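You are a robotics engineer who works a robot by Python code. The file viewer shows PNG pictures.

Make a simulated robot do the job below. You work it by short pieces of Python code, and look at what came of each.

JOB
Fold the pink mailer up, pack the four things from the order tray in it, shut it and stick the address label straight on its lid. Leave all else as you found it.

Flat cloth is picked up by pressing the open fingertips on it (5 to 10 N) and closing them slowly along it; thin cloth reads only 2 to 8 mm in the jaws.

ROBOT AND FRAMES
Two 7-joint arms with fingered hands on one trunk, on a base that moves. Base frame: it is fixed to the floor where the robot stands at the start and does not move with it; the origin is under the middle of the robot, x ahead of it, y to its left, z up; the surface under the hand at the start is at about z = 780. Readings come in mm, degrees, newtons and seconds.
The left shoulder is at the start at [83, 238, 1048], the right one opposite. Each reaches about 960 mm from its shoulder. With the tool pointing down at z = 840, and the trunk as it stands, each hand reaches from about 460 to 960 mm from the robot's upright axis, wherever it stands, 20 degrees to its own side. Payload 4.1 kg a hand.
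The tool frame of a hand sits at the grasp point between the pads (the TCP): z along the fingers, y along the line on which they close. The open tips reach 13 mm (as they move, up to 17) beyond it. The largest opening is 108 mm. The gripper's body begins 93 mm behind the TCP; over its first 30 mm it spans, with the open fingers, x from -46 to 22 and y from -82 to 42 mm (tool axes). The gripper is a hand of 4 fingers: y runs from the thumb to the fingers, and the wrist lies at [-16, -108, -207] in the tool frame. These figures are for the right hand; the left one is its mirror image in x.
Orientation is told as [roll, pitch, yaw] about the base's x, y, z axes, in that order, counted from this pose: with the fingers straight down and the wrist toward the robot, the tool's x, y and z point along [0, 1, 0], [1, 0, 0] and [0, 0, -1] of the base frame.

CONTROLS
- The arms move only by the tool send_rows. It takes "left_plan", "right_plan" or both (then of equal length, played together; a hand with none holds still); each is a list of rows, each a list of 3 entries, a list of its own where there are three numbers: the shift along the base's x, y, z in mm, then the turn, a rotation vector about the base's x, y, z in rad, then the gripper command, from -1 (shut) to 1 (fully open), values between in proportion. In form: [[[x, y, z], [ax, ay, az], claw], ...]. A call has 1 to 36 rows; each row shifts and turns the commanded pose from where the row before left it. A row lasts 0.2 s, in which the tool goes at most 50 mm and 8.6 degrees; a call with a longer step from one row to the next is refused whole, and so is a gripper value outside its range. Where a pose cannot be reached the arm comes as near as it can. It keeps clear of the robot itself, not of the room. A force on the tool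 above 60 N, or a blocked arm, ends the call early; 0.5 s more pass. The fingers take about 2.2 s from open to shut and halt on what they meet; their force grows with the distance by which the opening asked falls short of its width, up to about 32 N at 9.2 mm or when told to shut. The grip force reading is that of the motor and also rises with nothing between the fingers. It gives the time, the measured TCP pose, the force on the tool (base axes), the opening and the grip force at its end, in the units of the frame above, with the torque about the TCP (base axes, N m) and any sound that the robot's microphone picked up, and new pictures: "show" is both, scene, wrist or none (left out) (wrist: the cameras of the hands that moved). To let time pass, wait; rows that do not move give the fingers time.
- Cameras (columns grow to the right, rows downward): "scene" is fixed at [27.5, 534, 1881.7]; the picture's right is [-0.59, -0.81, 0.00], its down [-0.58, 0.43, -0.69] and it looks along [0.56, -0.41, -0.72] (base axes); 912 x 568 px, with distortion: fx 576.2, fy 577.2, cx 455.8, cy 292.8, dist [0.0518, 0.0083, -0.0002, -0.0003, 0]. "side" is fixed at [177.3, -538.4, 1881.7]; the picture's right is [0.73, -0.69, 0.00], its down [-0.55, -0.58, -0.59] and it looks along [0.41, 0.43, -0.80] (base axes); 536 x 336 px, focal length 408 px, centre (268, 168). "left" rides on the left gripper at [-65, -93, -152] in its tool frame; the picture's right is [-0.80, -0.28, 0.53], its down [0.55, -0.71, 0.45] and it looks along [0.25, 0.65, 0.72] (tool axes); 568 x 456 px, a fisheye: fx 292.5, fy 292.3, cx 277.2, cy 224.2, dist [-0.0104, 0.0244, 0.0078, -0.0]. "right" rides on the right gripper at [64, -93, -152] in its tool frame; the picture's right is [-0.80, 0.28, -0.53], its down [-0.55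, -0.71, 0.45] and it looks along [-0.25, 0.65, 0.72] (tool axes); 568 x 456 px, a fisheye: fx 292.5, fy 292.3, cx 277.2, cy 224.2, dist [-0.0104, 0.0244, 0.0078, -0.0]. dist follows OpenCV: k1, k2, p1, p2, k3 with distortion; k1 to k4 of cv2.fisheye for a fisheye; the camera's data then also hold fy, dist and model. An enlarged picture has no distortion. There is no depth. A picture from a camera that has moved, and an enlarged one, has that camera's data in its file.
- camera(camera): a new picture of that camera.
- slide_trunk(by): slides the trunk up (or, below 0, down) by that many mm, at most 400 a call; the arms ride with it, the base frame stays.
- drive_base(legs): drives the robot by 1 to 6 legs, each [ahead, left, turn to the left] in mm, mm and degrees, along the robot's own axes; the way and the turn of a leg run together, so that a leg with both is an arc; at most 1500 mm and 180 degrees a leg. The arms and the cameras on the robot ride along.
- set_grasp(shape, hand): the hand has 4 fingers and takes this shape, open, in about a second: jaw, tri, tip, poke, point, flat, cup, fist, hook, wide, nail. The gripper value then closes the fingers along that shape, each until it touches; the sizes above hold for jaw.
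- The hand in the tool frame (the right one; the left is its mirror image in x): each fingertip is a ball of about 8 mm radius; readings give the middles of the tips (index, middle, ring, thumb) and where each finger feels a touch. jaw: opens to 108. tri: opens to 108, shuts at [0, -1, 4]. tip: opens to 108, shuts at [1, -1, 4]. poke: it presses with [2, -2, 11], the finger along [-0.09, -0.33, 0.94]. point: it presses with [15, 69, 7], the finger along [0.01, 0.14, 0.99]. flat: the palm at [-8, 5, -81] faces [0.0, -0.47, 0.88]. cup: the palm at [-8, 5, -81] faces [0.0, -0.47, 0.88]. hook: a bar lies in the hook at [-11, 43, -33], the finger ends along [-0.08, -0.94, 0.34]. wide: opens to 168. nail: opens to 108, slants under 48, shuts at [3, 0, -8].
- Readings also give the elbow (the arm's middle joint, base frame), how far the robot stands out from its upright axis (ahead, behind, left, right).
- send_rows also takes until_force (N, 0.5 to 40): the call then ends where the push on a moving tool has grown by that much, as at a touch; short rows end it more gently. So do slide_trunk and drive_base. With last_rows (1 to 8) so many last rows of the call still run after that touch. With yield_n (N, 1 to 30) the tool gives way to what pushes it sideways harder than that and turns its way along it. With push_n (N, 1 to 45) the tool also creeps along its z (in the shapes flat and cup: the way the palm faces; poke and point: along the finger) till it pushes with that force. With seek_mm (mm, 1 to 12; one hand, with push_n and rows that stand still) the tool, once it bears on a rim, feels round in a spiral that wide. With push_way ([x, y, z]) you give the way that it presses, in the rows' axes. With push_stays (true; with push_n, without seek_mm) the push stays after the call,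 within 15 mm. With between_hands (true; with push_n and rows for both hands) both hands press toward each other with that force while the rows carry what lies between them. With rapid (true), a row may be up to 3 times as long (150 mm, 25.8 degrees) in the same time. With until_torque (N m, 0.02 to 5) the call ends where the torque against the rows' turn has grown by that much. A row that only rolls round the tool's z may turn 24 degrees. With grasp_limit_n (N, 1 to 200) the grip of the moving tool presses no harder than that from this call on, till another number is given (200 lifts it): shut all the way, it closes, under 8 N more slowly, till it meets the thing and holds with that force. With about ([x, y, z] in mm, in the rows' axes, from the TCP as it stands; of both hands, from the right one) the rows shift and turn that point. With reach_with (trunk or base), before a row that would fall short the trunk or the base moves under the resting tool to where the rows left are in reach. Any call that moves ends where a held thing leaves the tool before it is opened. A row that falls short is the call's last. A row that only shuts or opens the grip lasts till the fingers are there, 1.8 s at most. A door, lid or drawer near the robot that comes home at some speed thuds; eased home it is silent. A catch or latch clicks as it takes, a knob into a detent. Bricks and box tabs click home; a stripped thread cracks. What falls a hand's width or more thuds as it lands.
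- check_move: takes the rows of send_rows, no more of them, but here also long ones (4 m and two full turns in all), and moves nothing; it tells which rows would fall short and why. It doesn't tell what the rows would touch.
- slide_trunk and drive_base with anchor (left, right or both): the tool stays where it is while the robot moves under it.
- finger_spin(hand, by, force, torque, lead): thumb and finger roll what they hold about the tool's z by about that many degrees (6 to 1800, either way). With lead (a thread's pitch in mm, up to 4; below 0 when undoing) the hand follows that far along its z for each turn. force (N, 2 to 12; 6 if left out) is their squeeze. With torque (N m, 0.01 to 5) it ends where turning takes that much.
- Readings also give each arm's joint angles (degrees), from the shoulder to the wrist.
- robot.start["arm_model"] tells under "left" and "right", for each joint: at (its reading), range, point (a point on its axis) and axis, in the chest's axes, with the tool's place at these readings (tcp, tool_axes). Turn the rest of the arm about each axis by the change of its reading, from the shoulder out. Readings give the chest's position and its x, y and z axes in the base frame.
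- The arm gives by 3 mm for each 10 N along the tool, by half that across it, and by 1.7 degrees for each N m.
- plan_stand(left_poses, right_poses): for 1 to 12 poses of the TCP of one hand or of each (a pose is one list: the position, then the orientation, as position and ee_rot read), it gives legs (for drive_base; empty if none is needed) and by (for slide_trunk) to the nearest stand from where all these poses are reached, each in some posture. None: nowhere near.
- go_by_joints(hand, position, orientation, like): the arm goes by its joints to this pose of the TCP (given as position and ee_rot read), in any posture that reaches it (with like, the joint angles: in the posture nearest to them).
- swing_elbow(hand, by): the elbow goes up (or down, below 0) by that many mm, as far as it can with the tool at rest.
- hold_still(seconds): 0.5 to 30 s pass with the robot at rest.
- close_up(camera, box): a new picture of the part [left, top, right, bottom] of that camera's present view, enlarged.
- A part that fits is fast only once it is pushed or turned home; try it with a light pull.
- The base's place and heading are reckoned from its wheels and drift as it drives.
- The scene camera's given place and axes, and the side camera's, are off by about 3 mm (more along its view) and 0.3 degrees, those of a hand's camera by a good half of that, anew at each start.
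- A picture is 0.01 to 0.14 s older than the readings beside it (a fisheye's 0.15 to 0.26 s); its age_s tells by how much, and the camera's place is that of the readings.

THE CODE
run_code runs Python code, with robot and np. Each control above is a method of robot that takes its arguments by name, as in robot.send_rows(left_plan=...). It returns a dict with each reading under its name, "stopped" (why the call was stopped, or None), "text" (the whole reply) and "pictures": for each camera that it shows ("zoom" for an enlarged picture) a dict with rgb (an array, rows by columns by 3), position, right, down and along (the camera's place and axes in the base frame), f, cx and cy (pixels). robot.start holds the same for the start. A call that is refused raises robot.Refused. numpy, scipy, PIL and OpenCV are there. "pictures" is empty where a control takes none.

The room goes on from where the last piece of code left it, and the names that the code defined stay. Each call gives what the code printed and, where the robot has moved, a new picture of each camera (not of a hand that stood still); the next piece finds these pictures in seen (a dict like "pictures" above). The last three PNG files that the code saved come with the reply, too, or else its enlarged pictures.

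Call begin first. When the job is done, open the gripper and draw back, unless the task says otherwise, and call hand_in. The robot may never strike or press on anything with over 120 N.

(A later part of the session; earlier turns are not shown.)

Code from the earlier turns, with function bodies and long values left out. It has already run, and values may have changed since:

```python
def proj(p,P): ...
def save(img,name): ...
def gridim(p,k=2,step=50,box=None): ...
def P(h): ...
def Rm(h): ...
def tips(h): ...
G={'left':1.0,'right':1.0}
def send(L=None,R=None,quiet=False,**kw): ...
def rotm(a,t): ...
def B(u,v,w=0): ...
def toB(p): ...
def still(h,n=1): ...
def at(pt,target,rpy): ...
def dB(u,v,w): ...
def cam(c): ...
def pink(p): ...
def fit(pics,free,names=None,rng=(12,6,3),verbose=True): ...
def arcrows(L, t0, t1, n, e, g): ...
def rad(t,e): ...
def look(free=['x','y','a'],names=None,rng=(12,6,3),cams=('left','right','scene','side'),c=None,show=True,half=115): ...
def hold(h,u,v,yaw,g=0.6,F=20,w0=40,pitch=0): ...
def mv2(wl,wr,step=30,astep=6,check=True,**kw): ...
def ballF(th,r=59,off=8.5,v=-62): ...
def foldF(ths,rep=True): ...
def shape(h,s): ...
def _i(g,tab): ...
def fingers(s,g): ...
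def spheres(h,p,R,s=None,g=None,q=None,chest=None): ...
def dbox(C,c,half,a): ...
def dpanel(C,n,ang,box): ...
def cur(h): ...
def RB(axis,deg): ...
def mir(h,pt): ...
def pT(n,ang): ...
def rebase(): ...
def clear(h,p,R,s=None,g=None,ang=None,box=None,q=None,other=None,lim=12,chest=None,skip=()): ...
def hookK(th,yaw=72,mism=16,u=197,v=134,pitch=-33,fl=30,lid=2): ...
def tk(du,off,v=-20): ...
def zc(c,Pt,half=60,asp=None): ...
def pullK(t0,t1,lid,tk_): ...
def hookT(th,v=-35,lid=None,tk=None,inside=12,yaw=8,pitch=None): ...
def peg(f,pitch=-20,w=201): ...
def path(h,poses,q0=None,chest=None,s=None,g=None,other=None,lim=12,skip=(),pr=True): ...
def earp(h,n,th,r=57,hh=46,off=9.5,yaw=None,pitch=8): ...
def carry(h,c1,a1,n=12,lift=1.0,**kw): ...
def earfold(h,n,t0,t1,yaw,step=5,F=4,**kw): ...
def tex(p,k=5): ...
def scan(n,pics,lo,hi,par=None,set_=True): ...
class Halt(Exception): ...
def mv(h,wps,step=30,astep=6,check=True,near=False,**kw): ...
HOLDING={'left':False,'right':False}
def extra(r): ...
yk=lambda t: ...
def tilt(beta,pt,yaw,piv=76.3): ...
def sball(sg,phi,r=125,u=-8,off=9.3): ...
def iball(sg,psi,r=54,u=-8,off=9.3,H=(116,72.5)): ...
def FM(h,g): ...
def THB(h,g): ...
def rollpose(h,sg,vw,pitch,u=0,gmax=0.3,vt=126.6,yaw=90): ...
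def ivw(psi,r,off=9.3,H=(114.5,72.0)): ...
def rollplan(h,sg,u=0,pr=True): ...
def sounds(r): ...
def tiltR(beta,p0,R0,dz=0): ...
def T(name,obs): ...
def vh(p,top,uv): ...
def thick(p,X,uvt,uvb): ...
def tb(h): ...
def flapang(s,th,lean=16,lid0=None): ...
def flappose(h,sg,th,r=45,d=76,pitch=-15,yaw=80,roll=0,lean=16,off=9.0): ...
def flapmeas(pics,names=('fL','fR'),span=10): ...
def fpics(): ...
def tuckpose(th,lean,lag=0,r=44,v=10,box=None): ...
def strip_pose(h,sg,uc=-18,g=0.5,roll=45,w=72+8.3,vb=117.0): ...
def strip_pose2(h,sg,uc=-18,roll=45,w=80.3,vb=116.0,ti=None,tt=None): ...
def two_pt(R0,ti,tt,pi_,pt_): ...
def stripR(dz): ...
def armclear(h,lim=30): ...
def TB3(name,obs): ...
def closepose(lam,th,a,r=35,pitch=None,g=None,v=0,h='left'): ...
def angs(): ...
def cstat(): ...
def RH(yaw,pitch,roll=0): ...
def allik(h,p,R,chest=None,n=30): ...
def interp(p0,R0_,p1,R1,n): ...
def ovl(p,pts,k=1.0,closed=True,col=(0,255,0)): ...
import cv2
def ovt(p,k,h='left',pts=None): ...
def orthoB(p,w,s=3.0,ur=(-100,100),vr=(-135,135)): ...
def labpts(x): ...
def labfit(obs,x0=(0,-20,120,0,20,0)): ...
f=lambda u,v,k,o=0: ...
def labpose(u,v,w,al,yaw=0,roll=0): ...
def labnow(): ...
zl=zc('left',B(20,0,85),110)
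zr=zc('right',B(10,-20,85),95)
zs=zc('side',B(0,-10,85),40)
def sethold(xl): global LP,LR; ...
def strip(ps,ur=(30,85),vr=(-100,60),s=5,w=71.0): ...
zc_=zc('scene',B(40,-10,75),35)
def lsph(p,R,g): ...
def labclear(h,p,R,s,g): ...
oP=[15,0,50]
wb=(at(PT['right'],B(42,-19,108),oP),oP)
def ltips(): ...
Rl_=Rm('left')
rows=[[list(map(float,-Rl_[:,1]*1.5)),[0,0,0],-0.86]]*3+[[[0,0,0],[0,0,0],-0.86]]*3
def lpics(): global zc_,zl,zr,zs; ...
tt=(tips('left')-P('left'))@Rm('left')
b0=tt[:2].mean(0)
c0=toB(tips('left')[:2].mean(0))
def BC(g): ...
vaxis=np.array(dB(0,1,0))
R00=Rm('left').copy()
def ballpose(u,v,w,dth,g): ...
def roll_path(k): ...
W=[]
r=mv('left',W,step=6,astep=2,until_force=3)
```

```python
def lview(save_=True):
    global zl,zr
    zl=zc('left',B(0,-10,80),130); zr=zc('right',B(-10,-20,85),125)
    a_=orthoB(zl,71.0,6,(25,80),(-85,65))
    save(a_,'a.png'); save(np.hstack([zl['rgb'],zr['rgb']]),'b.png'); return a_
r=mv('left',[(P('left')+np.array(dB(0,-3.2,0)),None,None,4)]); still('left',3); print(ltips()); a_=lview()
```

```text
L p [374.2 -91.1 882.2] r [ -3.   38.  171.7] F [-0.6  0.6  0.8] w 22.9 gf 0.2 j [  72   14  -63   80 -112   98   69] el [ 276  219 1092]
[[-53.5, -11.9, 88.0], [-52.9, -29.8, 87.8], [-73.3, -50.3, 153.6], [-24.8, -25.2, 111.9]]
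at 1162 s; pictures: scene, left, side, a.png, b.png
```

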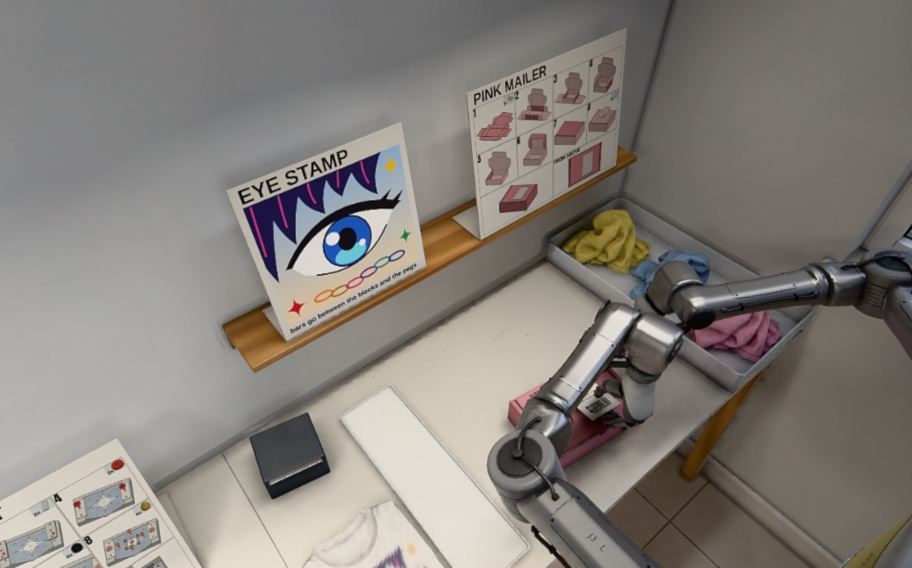

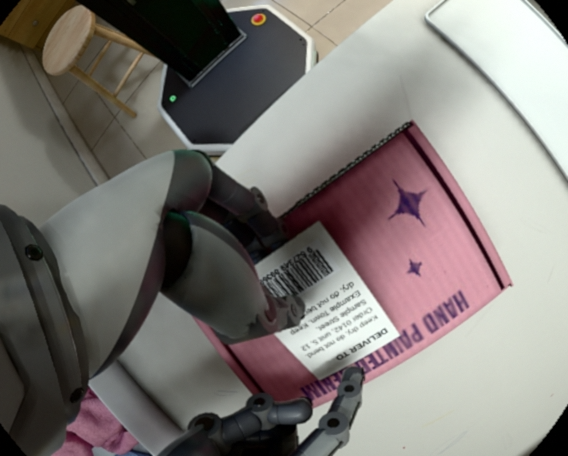

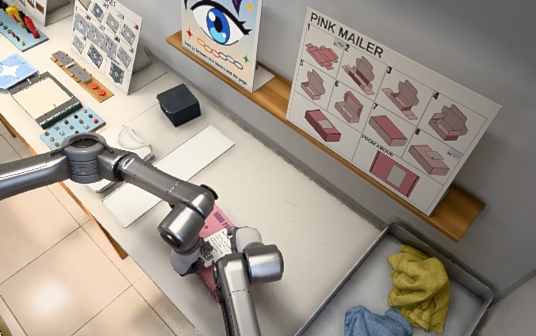

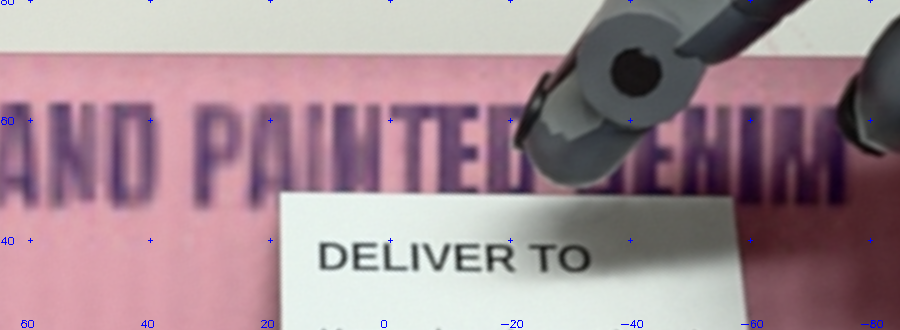

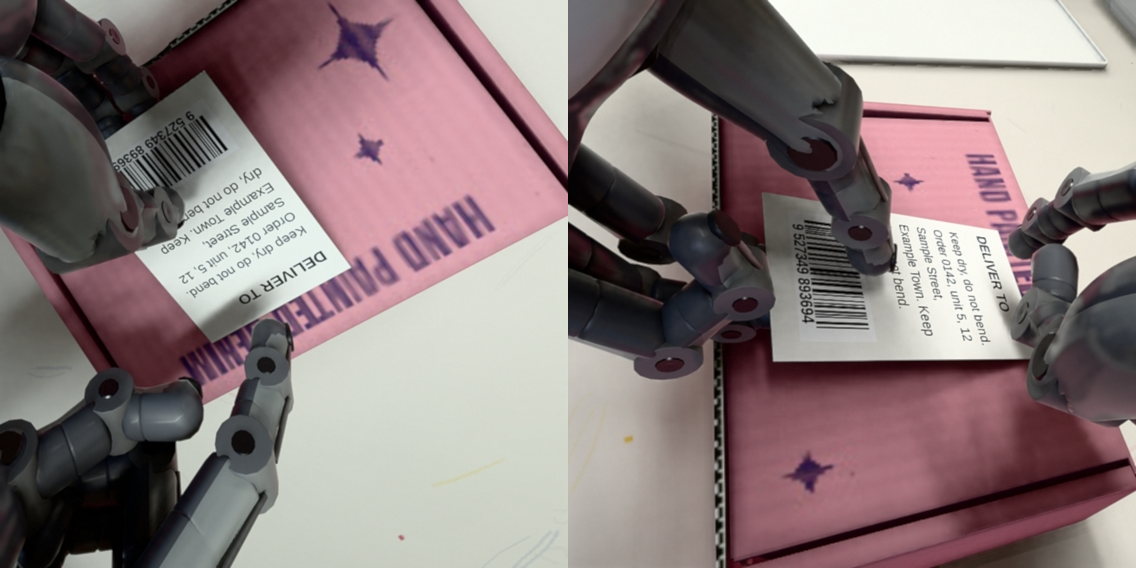

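```python
PTr=((tips('right')-P('right'))@Rm('right'))[0]; print(PTr)
r=mv('right',[(at(PTr,B(43,-20,88),oP),oP,None,6)],until_force=1.5); still('right',3); tb('right'); print(toB(tips('right')[0]))
zl=zc('left',B(35,-20,80),60); zr=zc('right',B(35,-20,80),60); zs=zc('side',B(35,-20,80),20)
def circ(p,k,h='right',i=0):
    im=cv2.resize(p['rgb'],None,fx=k,fy=k); t=tips(h)[i]; u,v=proj(p,t)[0]; rr=8.3*p['f']/np.linalg.norm(t-p['position'])*k
    cv2.circle(im,(int((u+.5)*k),int((v+.5)*k)),int(rr),(255,0,0),1); return im
save(np.hstack([circ(zl,1),circ(zr,1)]),'a.png'); save(circ(zs,1.5),'b.png')
```

```text
[15.  67.3 -0.1]
R p [ 428.6 -155.8  863.7] r [14.9 -0.1 50.2] F [-0.8 -0.6 -0.3] w 103.5 gf 0.0 j [ 57  61 -68 110  84 -42  10] el [ 165 -516 1130]
R [ 428.6 -155.8  863.7] F [-0.8, -0.6, -0.3] w 103.5 gf 0.0 touch []
[ 45.  -19.4  87.8]
at 1164 s; pictures: scene, right, side, a.png, b.png
```

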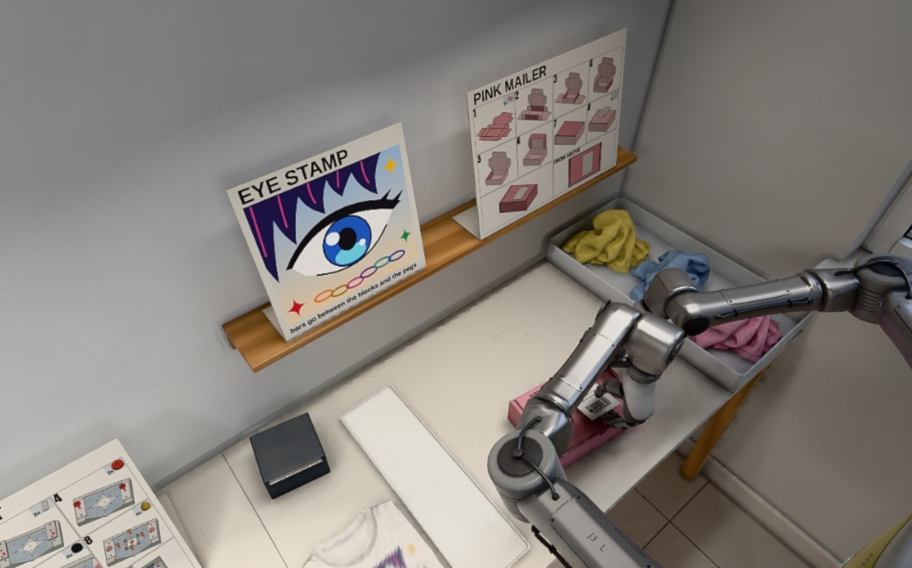

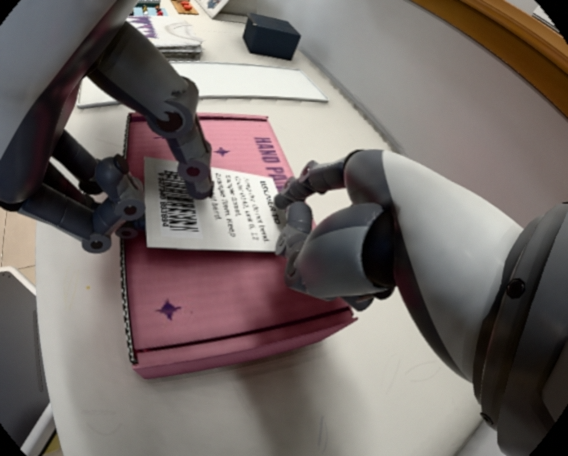

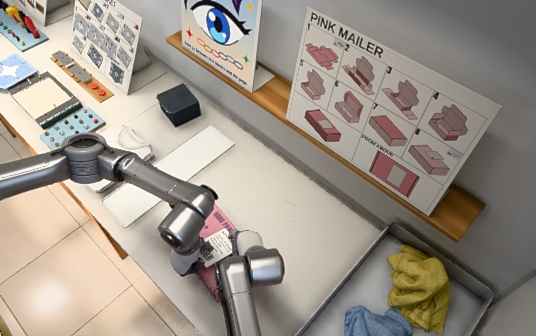

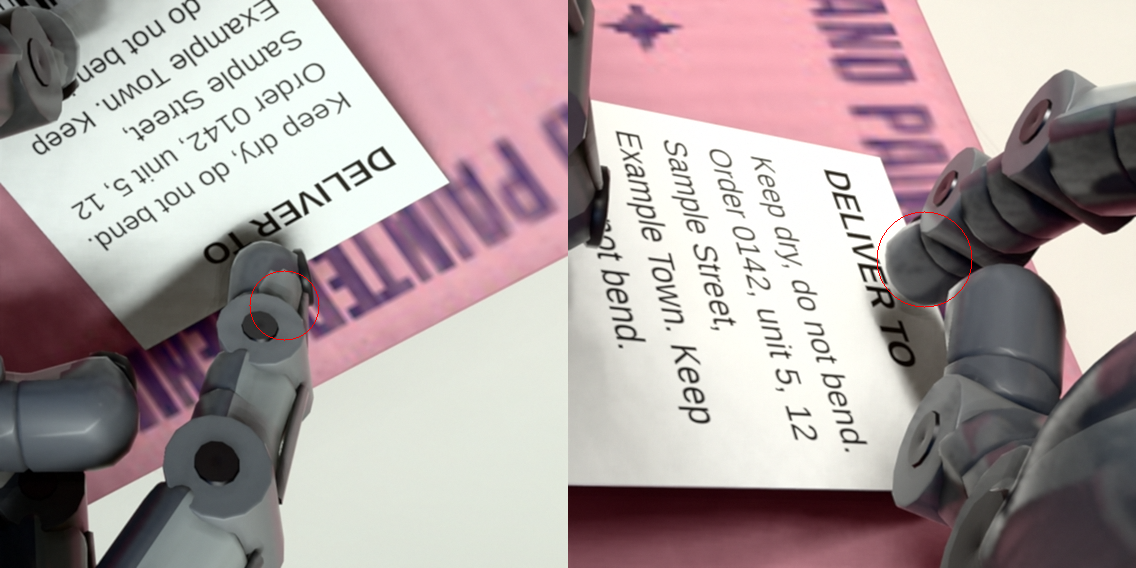

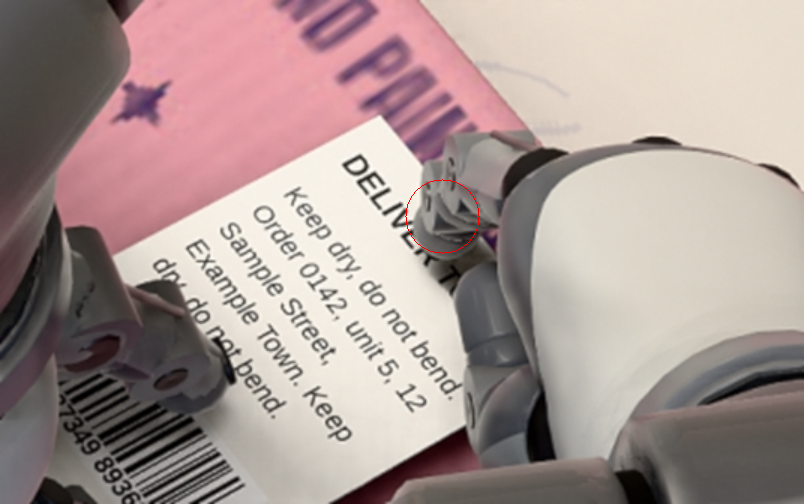

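```python
d=np.array(dB(-0.12,0,-0.4))
rows=[[list(map(float,d)),[0,0,0],G['right']]]*24
r=send(R=rows,until_force=0.8); sounds(r); print(r['stopped']); still('right',4); tb('right'); tb('left'); print(toB(tips('right')[0]),ltips())
a_=lview()
```

```text
>> stopped in row 22 (right hand): the force on the tool changed by as much as was asked; the commanded pose now lies on the row's line, as far along as the tool got
R p [ 425.5 -155.7  856.8] r [15.  -0.2 50.2] F [ 0.  -0.9  0.8] w 103.5 gf 0.1 j [ 56  61 -68 110  83 -42  11] el [ 161 -515 1122]
stopped in row 22 (right hand): the force on the tool changed by as much as was asked; the commanded pose now lies on the row's line, as far along as the tool got
R [ 425.5 -155.7  856.8] F [0.0, -0.9, 0.8] w 103.5 gf 0.1 touch [[456.1, -94.0, 854.9], None, None, None]
L [374.4 -91.5 882.2] F [-0.2, 0.2, -0.2] w 22.9 gf 0.0 touch []
[ 41.9 -19.6  81. ] [[-53.3, -12.3, 88.0], [-52.6, -30.2, 87.8], [-73.0, -50.6, 153.6], [-24.5, -25.6, 111.9]]
at 1169 s; pictures: scene, right, side, a.png, b.png
```

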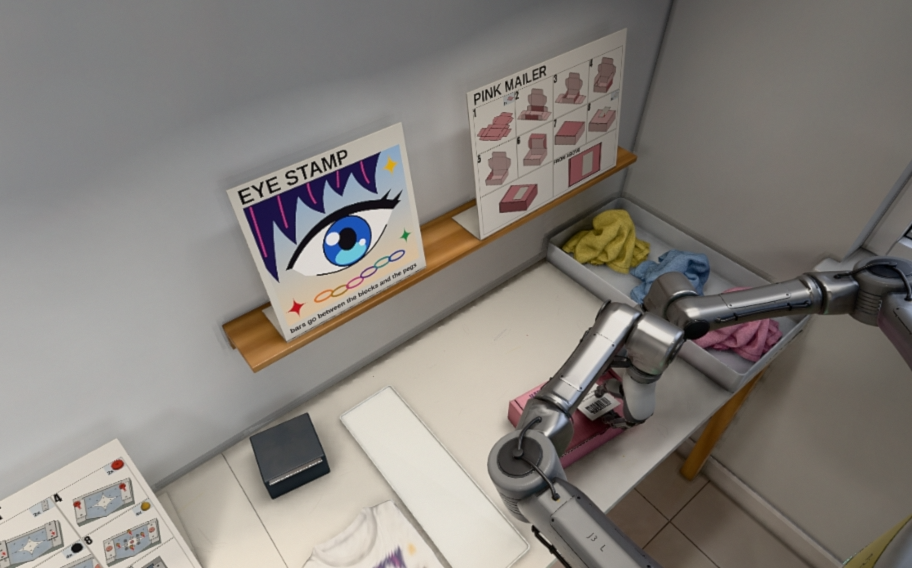

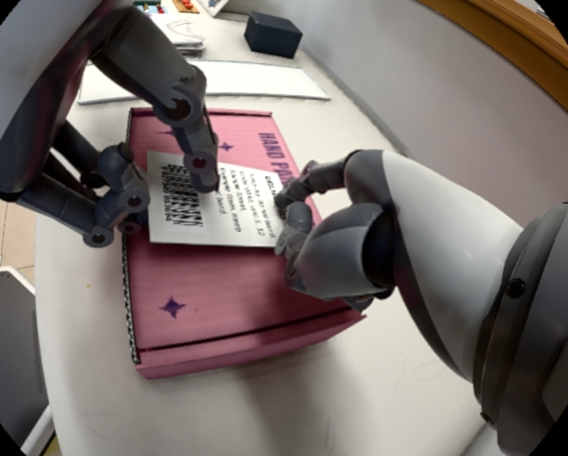

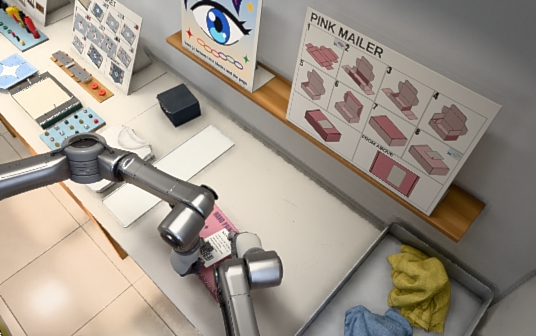

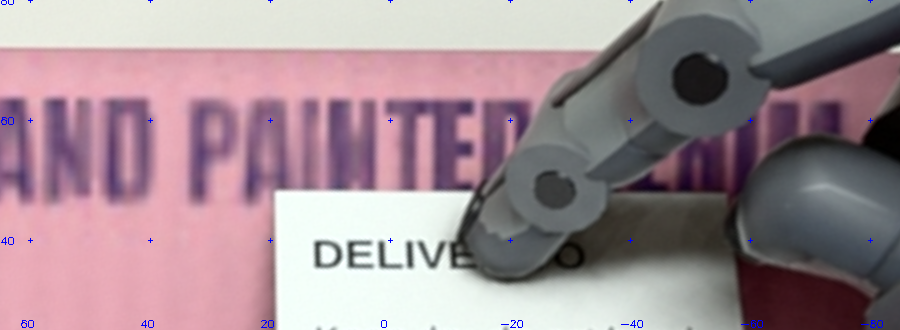

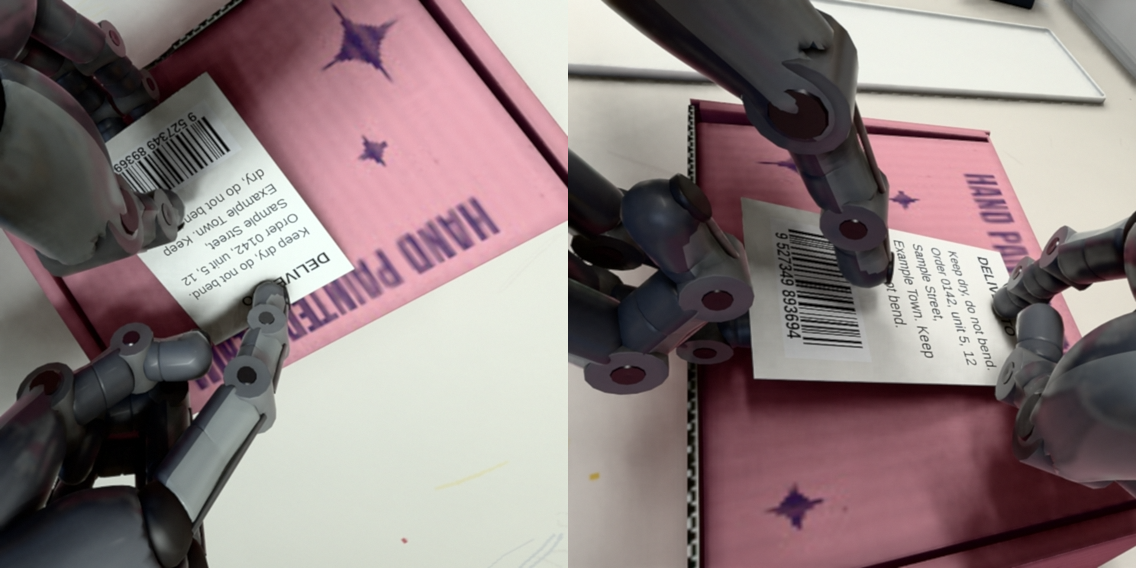

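```python
r=send(R=[[[0,0,0],[0,0,0],G['right']]]*4,push_n=1.2,push_way=[0,0,-1],push_stays=True); sounds(r); tb('right'); print(toB(tips('right')[0]))
r=mv('left',[(P('left')+np.array(dB(-6,0,0)),None,None,6)],until_force=3); sounds(r); still('left',3); tb('left'); tb('right'); print(toB(tips('right')[0]),ltips()); a_=lview()
```

```text
R p [ 425.5 -155.6  856.8] r [15.  -0.2 50.2] F [0.7 0.4 0.7] w 0.0 gf 0.1 j [ 56  61 -68 110  83 -42  11] el [ 161 -515 1122]
R [ 425.5 -155.6  856.8] F [0.7, 0.4, 0.7] w 0.0 gf 0.1 touch [[456.8, -94.7, 854.8], None, None, None]
[ 42.2 -18.9  80. ]
L p [367.7 -91.9 883.6] r [ -2.9  38.1 171.7] F [ 0.3 -0.1  0.1] w 22.9 gf 0.0 j [  71   14  -63   82 -112   98   70] el [ 274  219 1089]
L [367.7 -91.9 883.6] F [0.3, -0.1, 0.1] w 22.9 gf 0.0 touch []
R [ 425.5 -155.7  856.7] F [0.6, 0.6, 0.8] w 103.8 gf 0.0 touch [[454.5, -94.5, 854.5], None, None, None]
[ 41.8 -19.5  80.9] [[-59.9, -13.2, 89.4], [-59.3, -31.2, 89.2], [-79.8, -51.5, 155.0], [-31.2, -26.5, 113.3]]
at 1171 s; pictures: scene, left, side, a.png, b.png
```

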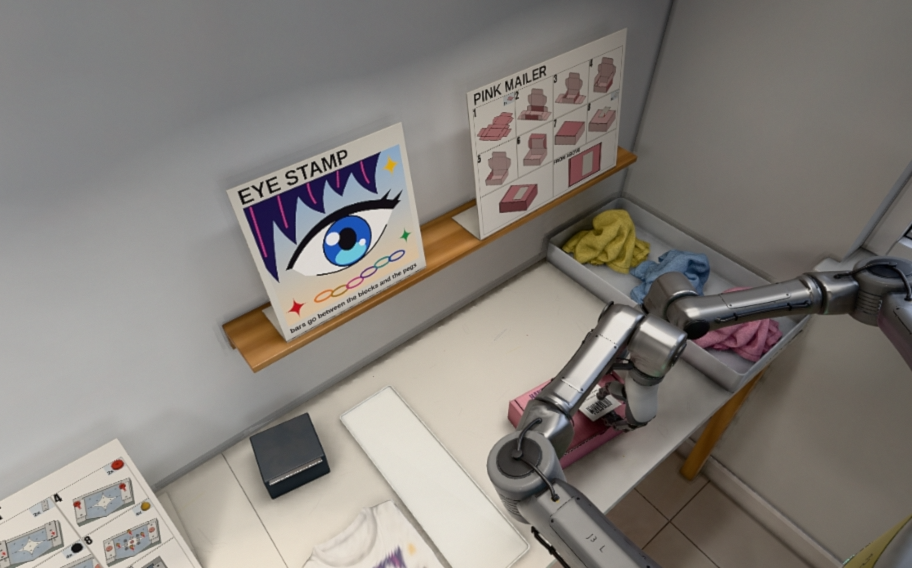

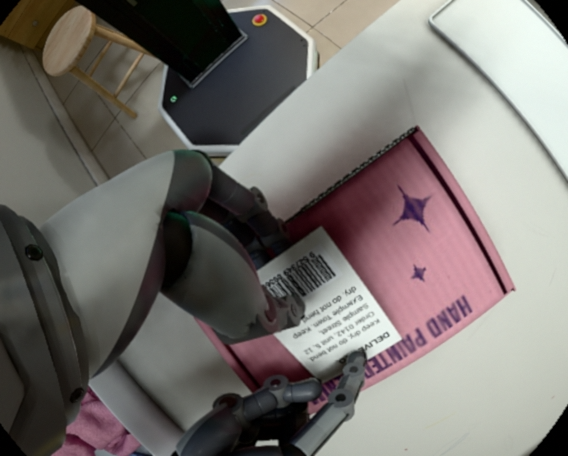

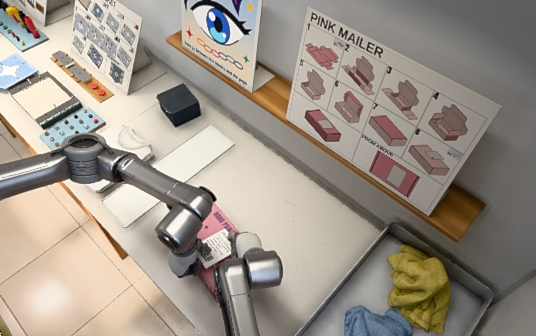

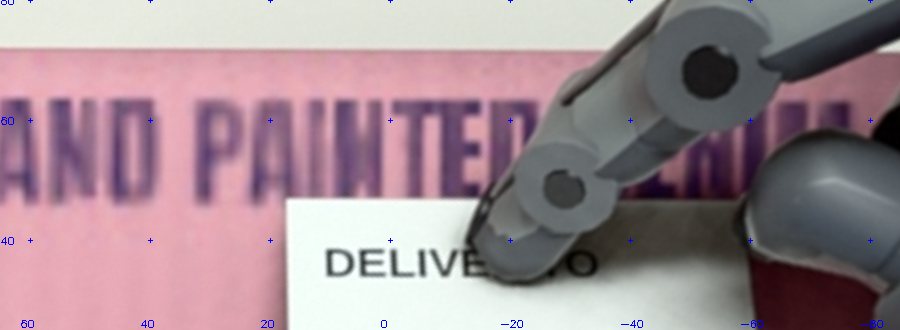

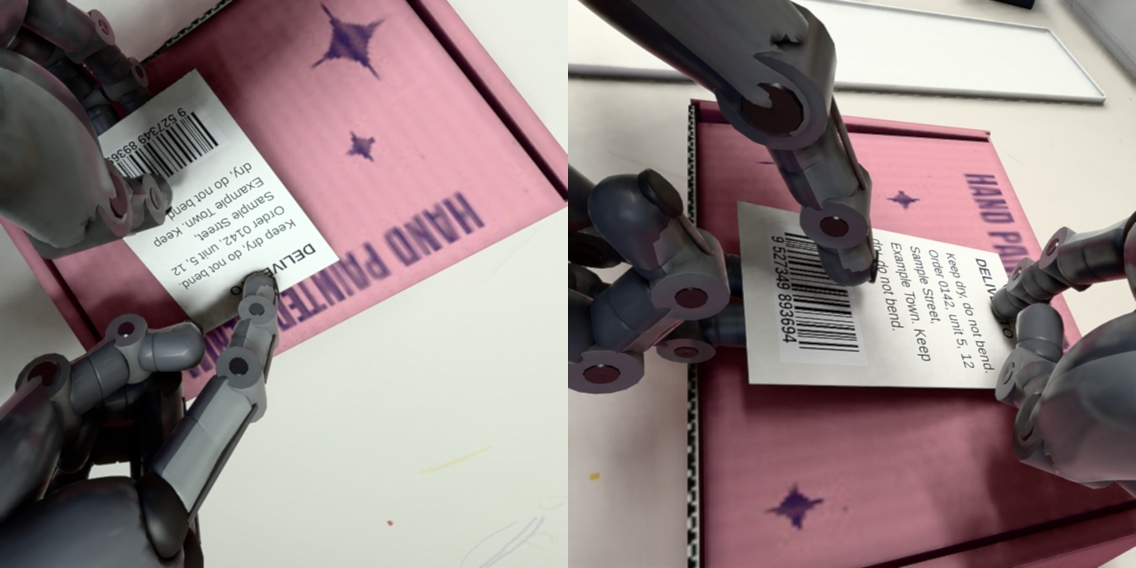

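```python
r=mv('left',[(P('left')+np.array(dB(-8,0,-2.5)),None,None,8)],until_force=3); sounds(r); still('left',2); tb('left'); tb('right'); print(toB(tips('right')[0]),ltips())
z_mid=zc('right',B(-10,-20,85),125)
r=mv('left',[(P('left')+np.array(dB(-10,0,0)),None,None,8)],until_force=3); sounds(r); still('left',3); tb('left'); tb('right'); print(toB(tips('right')[0]),ltips()); a_=lview()
save(z_mid['rgb'],'c.png')
```

```text
L p [360.5 -90.2 880.1] r [ -2.9  38.1 171.7] F [-0.2  0.1  0.6] w 22.9 gf 0.1 j [  71   14  -63   83 -112   98   71] el [ 274  218 1083]
L [360.5 -90.2 880.1] F [-0.2, 0.1, 0.6] w 22.9 gf 0.1 touch []
R [ 425.5 -155.   855.6] F [0.4, -0.4, 0.8] w 103.8 gf 0.1 touch [[455.8, -93.3, 854.2], None, None, None]
[ 42.1 -18.5  79.4] [[-67.2, -12.1, 85.9], [-66.6, -30.0, 85.7], [-87.1, -50.3, 151.5], [-38.5, -25.4, 109.8]]
L p [352.3 -89.5 880.2] r [ -2.9  38.1 171.7] F [0.5 0.8 0.3] w 22.9 gf 0.1 j [  71   14  -64   85 -112   99   72] el [ 270  222 1087]
L [352.3 -89.5 880.2] F [0.5, 0.8, 0.3] w 22.9 gf 0.1 touch []
R [ 424.4 -154.6  854.3] F [0.5, -0.3, 0.3] w 0.1 gf 0.0 touch [[457.4, -93.5, 850.8], None, None, None]
[ 41.  -18.2  78.1] [[-75.4, -12.0, 86.0], [-74.8, -29.9, 85.8], [-95.3, -50.2, 151.6], [-46.8, -25.3, 109.9]]
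at 1175 s; pictures: scene, right, left, side, a.png, b.png, c.png
```

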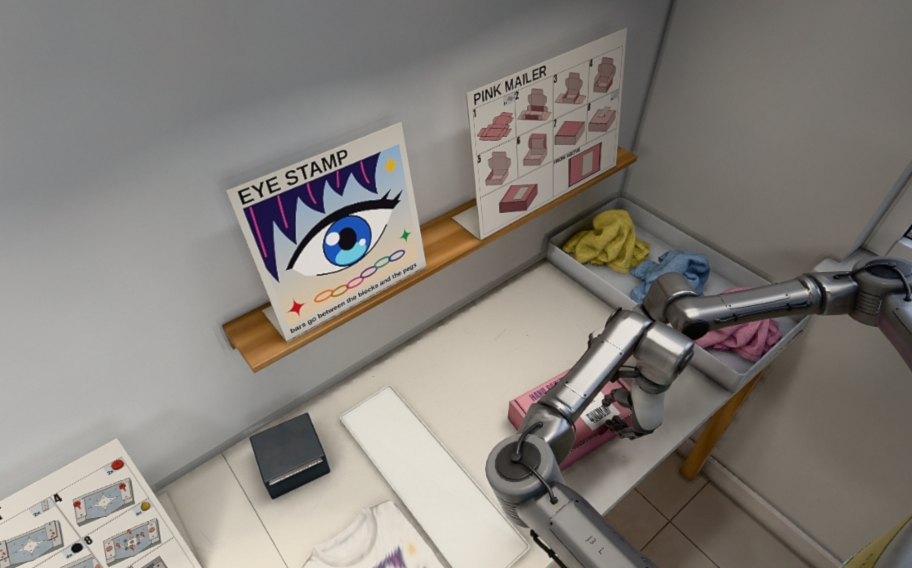

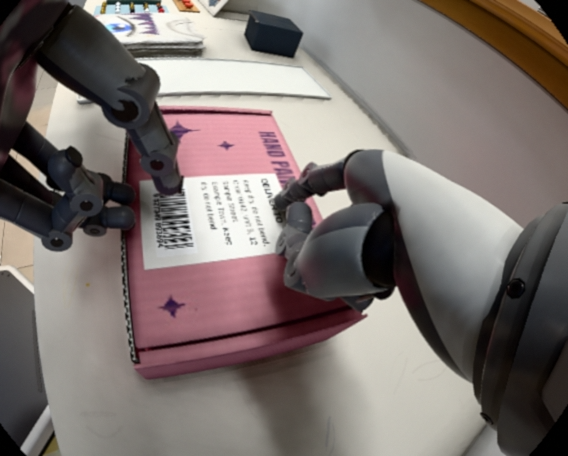

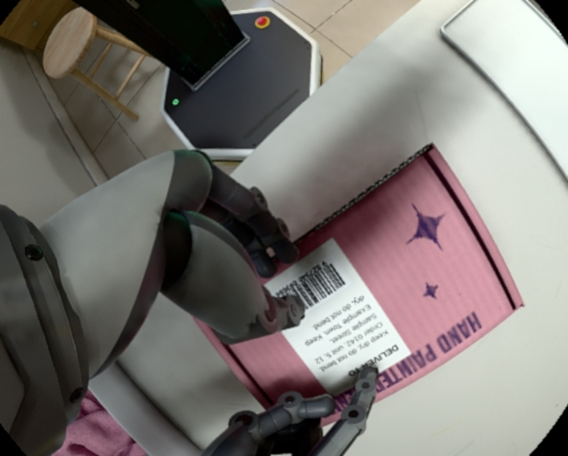

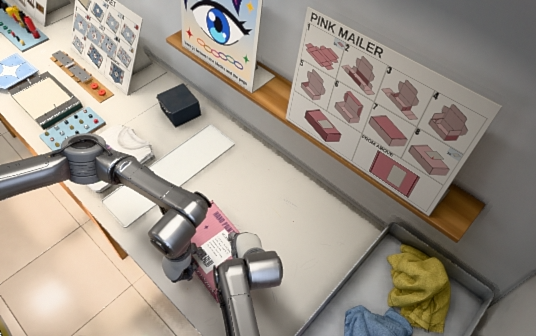

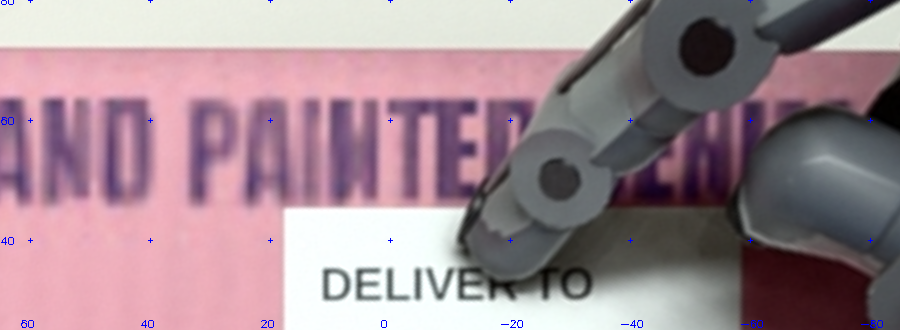

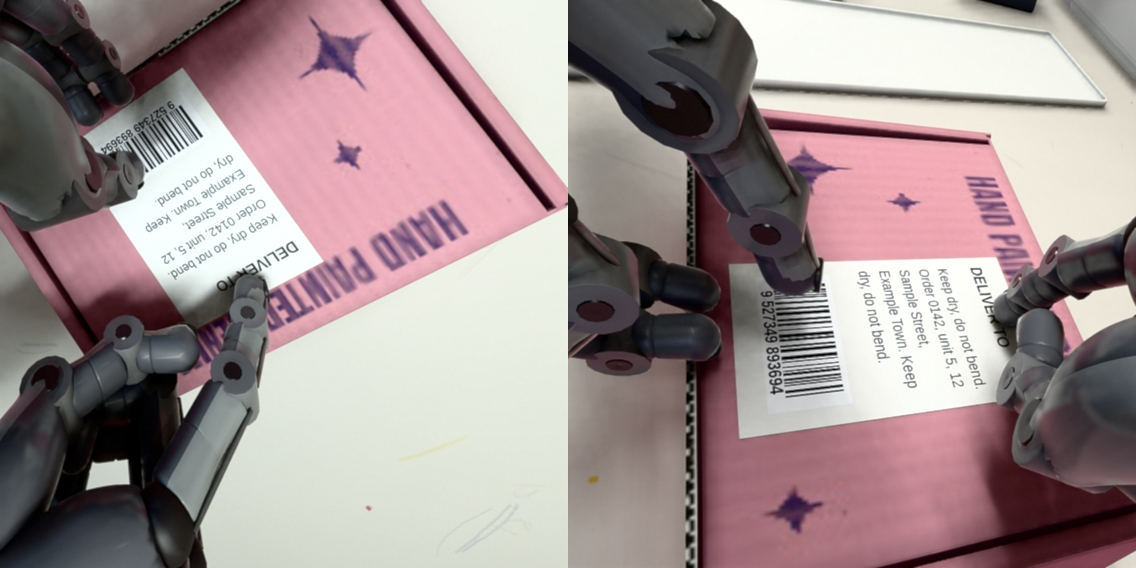

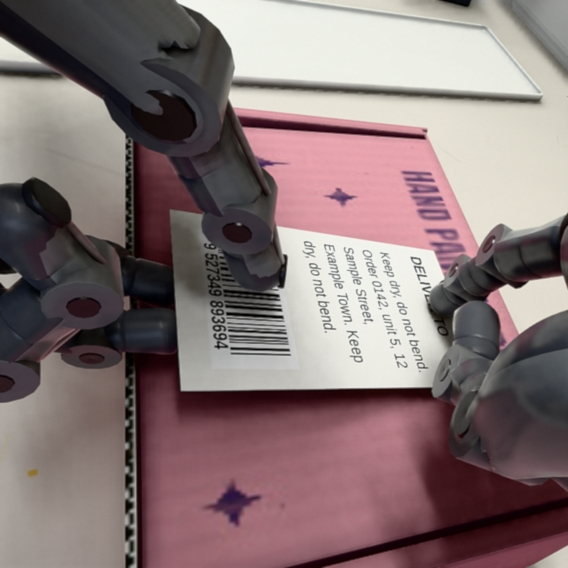

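```python
p0=P('left').copy()
w=[(p0+np.array(dB(-12,0,25)),Rm('left')),(p0+np.array(dB(-15,60,80)),RH(0,40)),(np.array([430,270,1010.]),RH(5,30))]
path('left',w,other=cur('right'),lim=25)
r=mv('left',[(a_,b_,None) for a_,b_ in w],step=20,astep=4); still('left',2); tb('right')
zc_=zc('scene',B(0,-10,70),60); zs=zc('side',B(0,-10,70),45)
save(orthoB(zc_,lambda U:70.5+0*U,4),'a.png'); save(zc_['rgb'],'b.png')
```

```text
0 OK  42 [ 96  19 -94  87 -84  72  78] 
1 OK  40 [101  30 -93 104 -94  70  95] 
2 OK  30 [  86   74  -84  113 -103   69   67] 
L p [ 426.5  270.8 1010.8] r [   0.4   59.9 -174.7] F [ 0.5  0.4 -1.1] w 22.9 gf 0.0 j [  66   70  -56  114 -109   83   63] el [ 146  541 1209]
R [ 425.2 -154.1  853.8] F [-0.3, 0.0, 0.6] w 103.5 gf 0.0 touch [[461.2, -91.1, 850.5], None, None, None]
at 1181 s; pictures: scene, right, left, side, a.png, b.png
```

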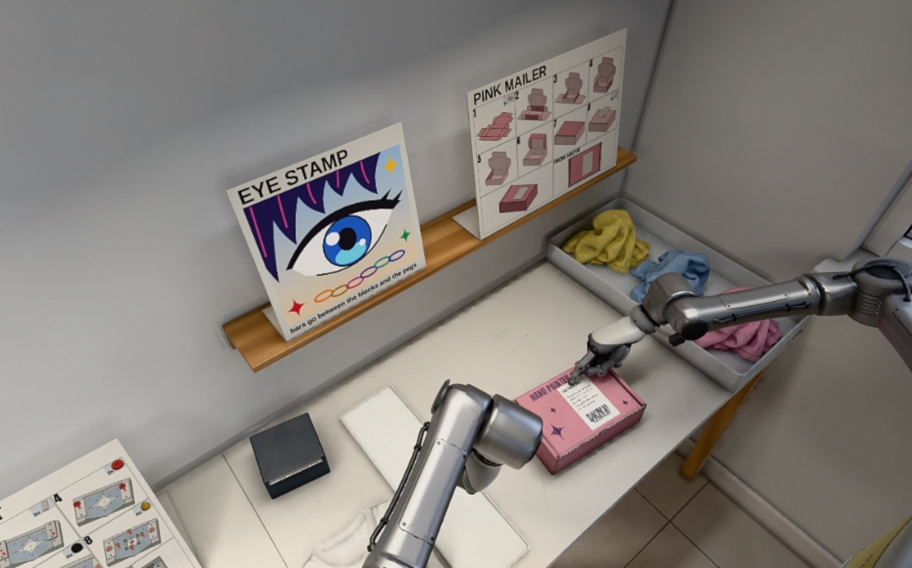

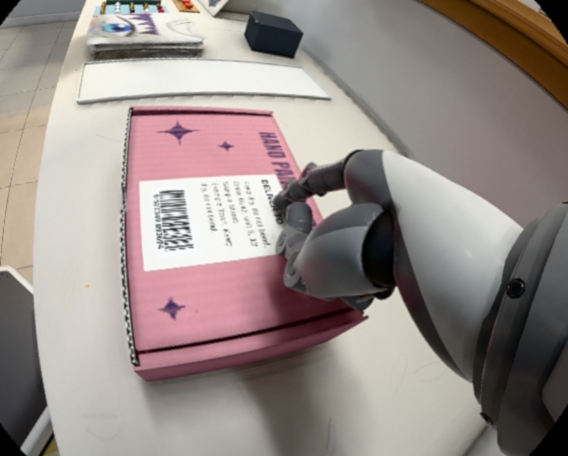

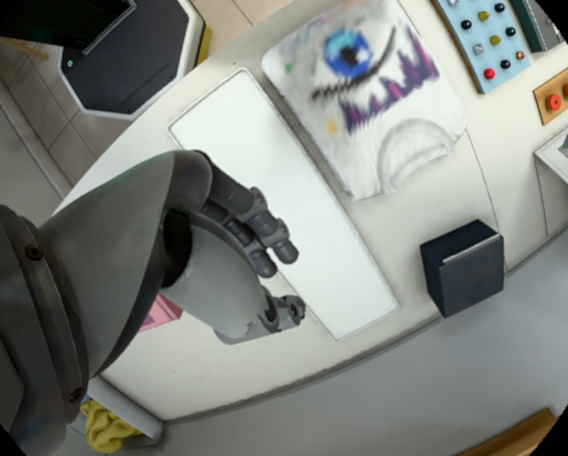

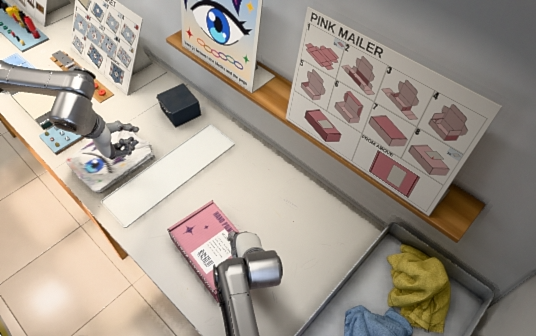

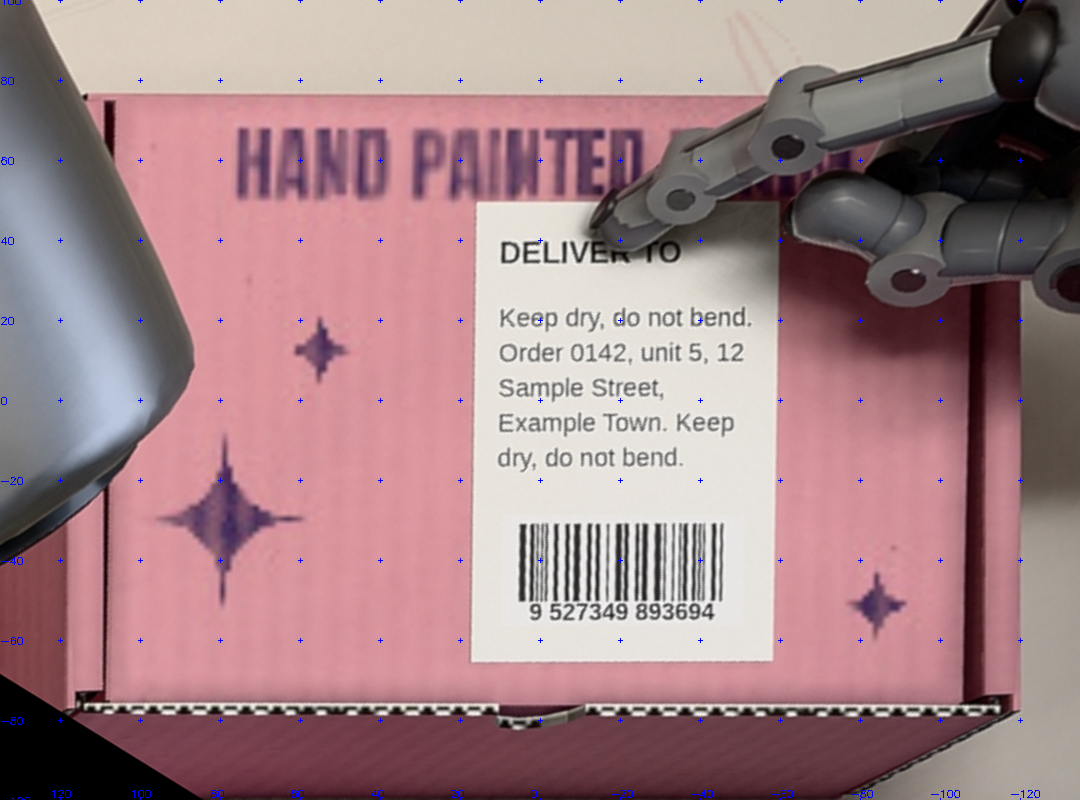

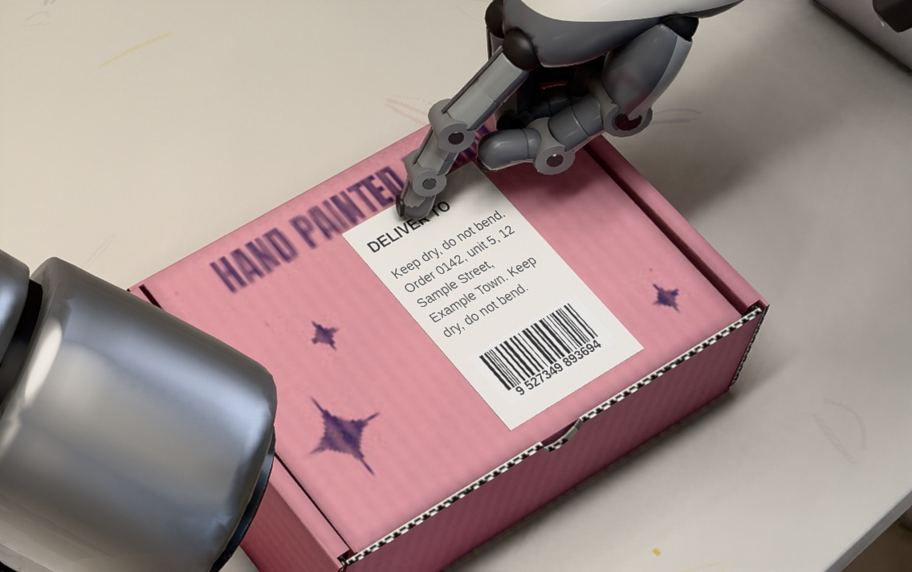

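```python
def rpress(F,n=6):
    r=send(R=[[[0,0,0],[0,0,0],G['right']]]*n,push_n=F,push_way=[0,0,-1],quiet=True); sounds(r)
    print(F,'->',np.round(r['right_contact_force'],1),np.round(toB(tips('right')[0]),1),r['stopped']); return r
for F in (3,6,10): rpress(F)
def rgo(u,v,wtop=84):
    p=P('right'); t=toB(tips('right')[0])
    mv('right',[(p+[0,0,max(8,wtop+3-t[2])],None,None,2),(at(PTr,B(u,v,wtop),oP),oP,None)],step=20,quiet=True)
    r=send(R=[[[0,0,-1.2],[0,0,0],G['right']]]*12,until_force=1.0,quiet=True); print('touch',np.round(toB(tips('right')[0]),1))
rgo(-7,-21)
for F in (3,6,10): rpress(F)
zr=zc('right',B(-20,-40,70),150); zc_=zc('scene',B(0,-10,70),60)
save(zr['rgb'],'a.png'); save(zc_['rgb'],'b.png')
```

```text
3 -> [-1.  -1.   2.3] [ 40.9 -17.   76.9] None
6 -> [-1.3 -0.9  6.2] [ 41.1 -16.9  78. ] None
10 -> [-1.2 -2.9  9.5] [ 42.4 -15.3  77.3] None
   >> stopped in row 2 (right hand): the force on the tool changed by as much as was asked; the commanded pose now lies on the row's line, as far along as the tool got
touch [ -7.2 -22.1  77.4]
3 -> [ 0.5 -0.5  2.7] [ -7.1 -22.5  77.3] None
6 -> [-1.2 -0.6  4.8] [ -7.6 -21.5  74.2] None
10 -> [-1.6 -2.6 10.8] [ -6.4 -22.5  75.4] None
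at 1193 s; pictures: scene, right, side, a.png, b.png
```

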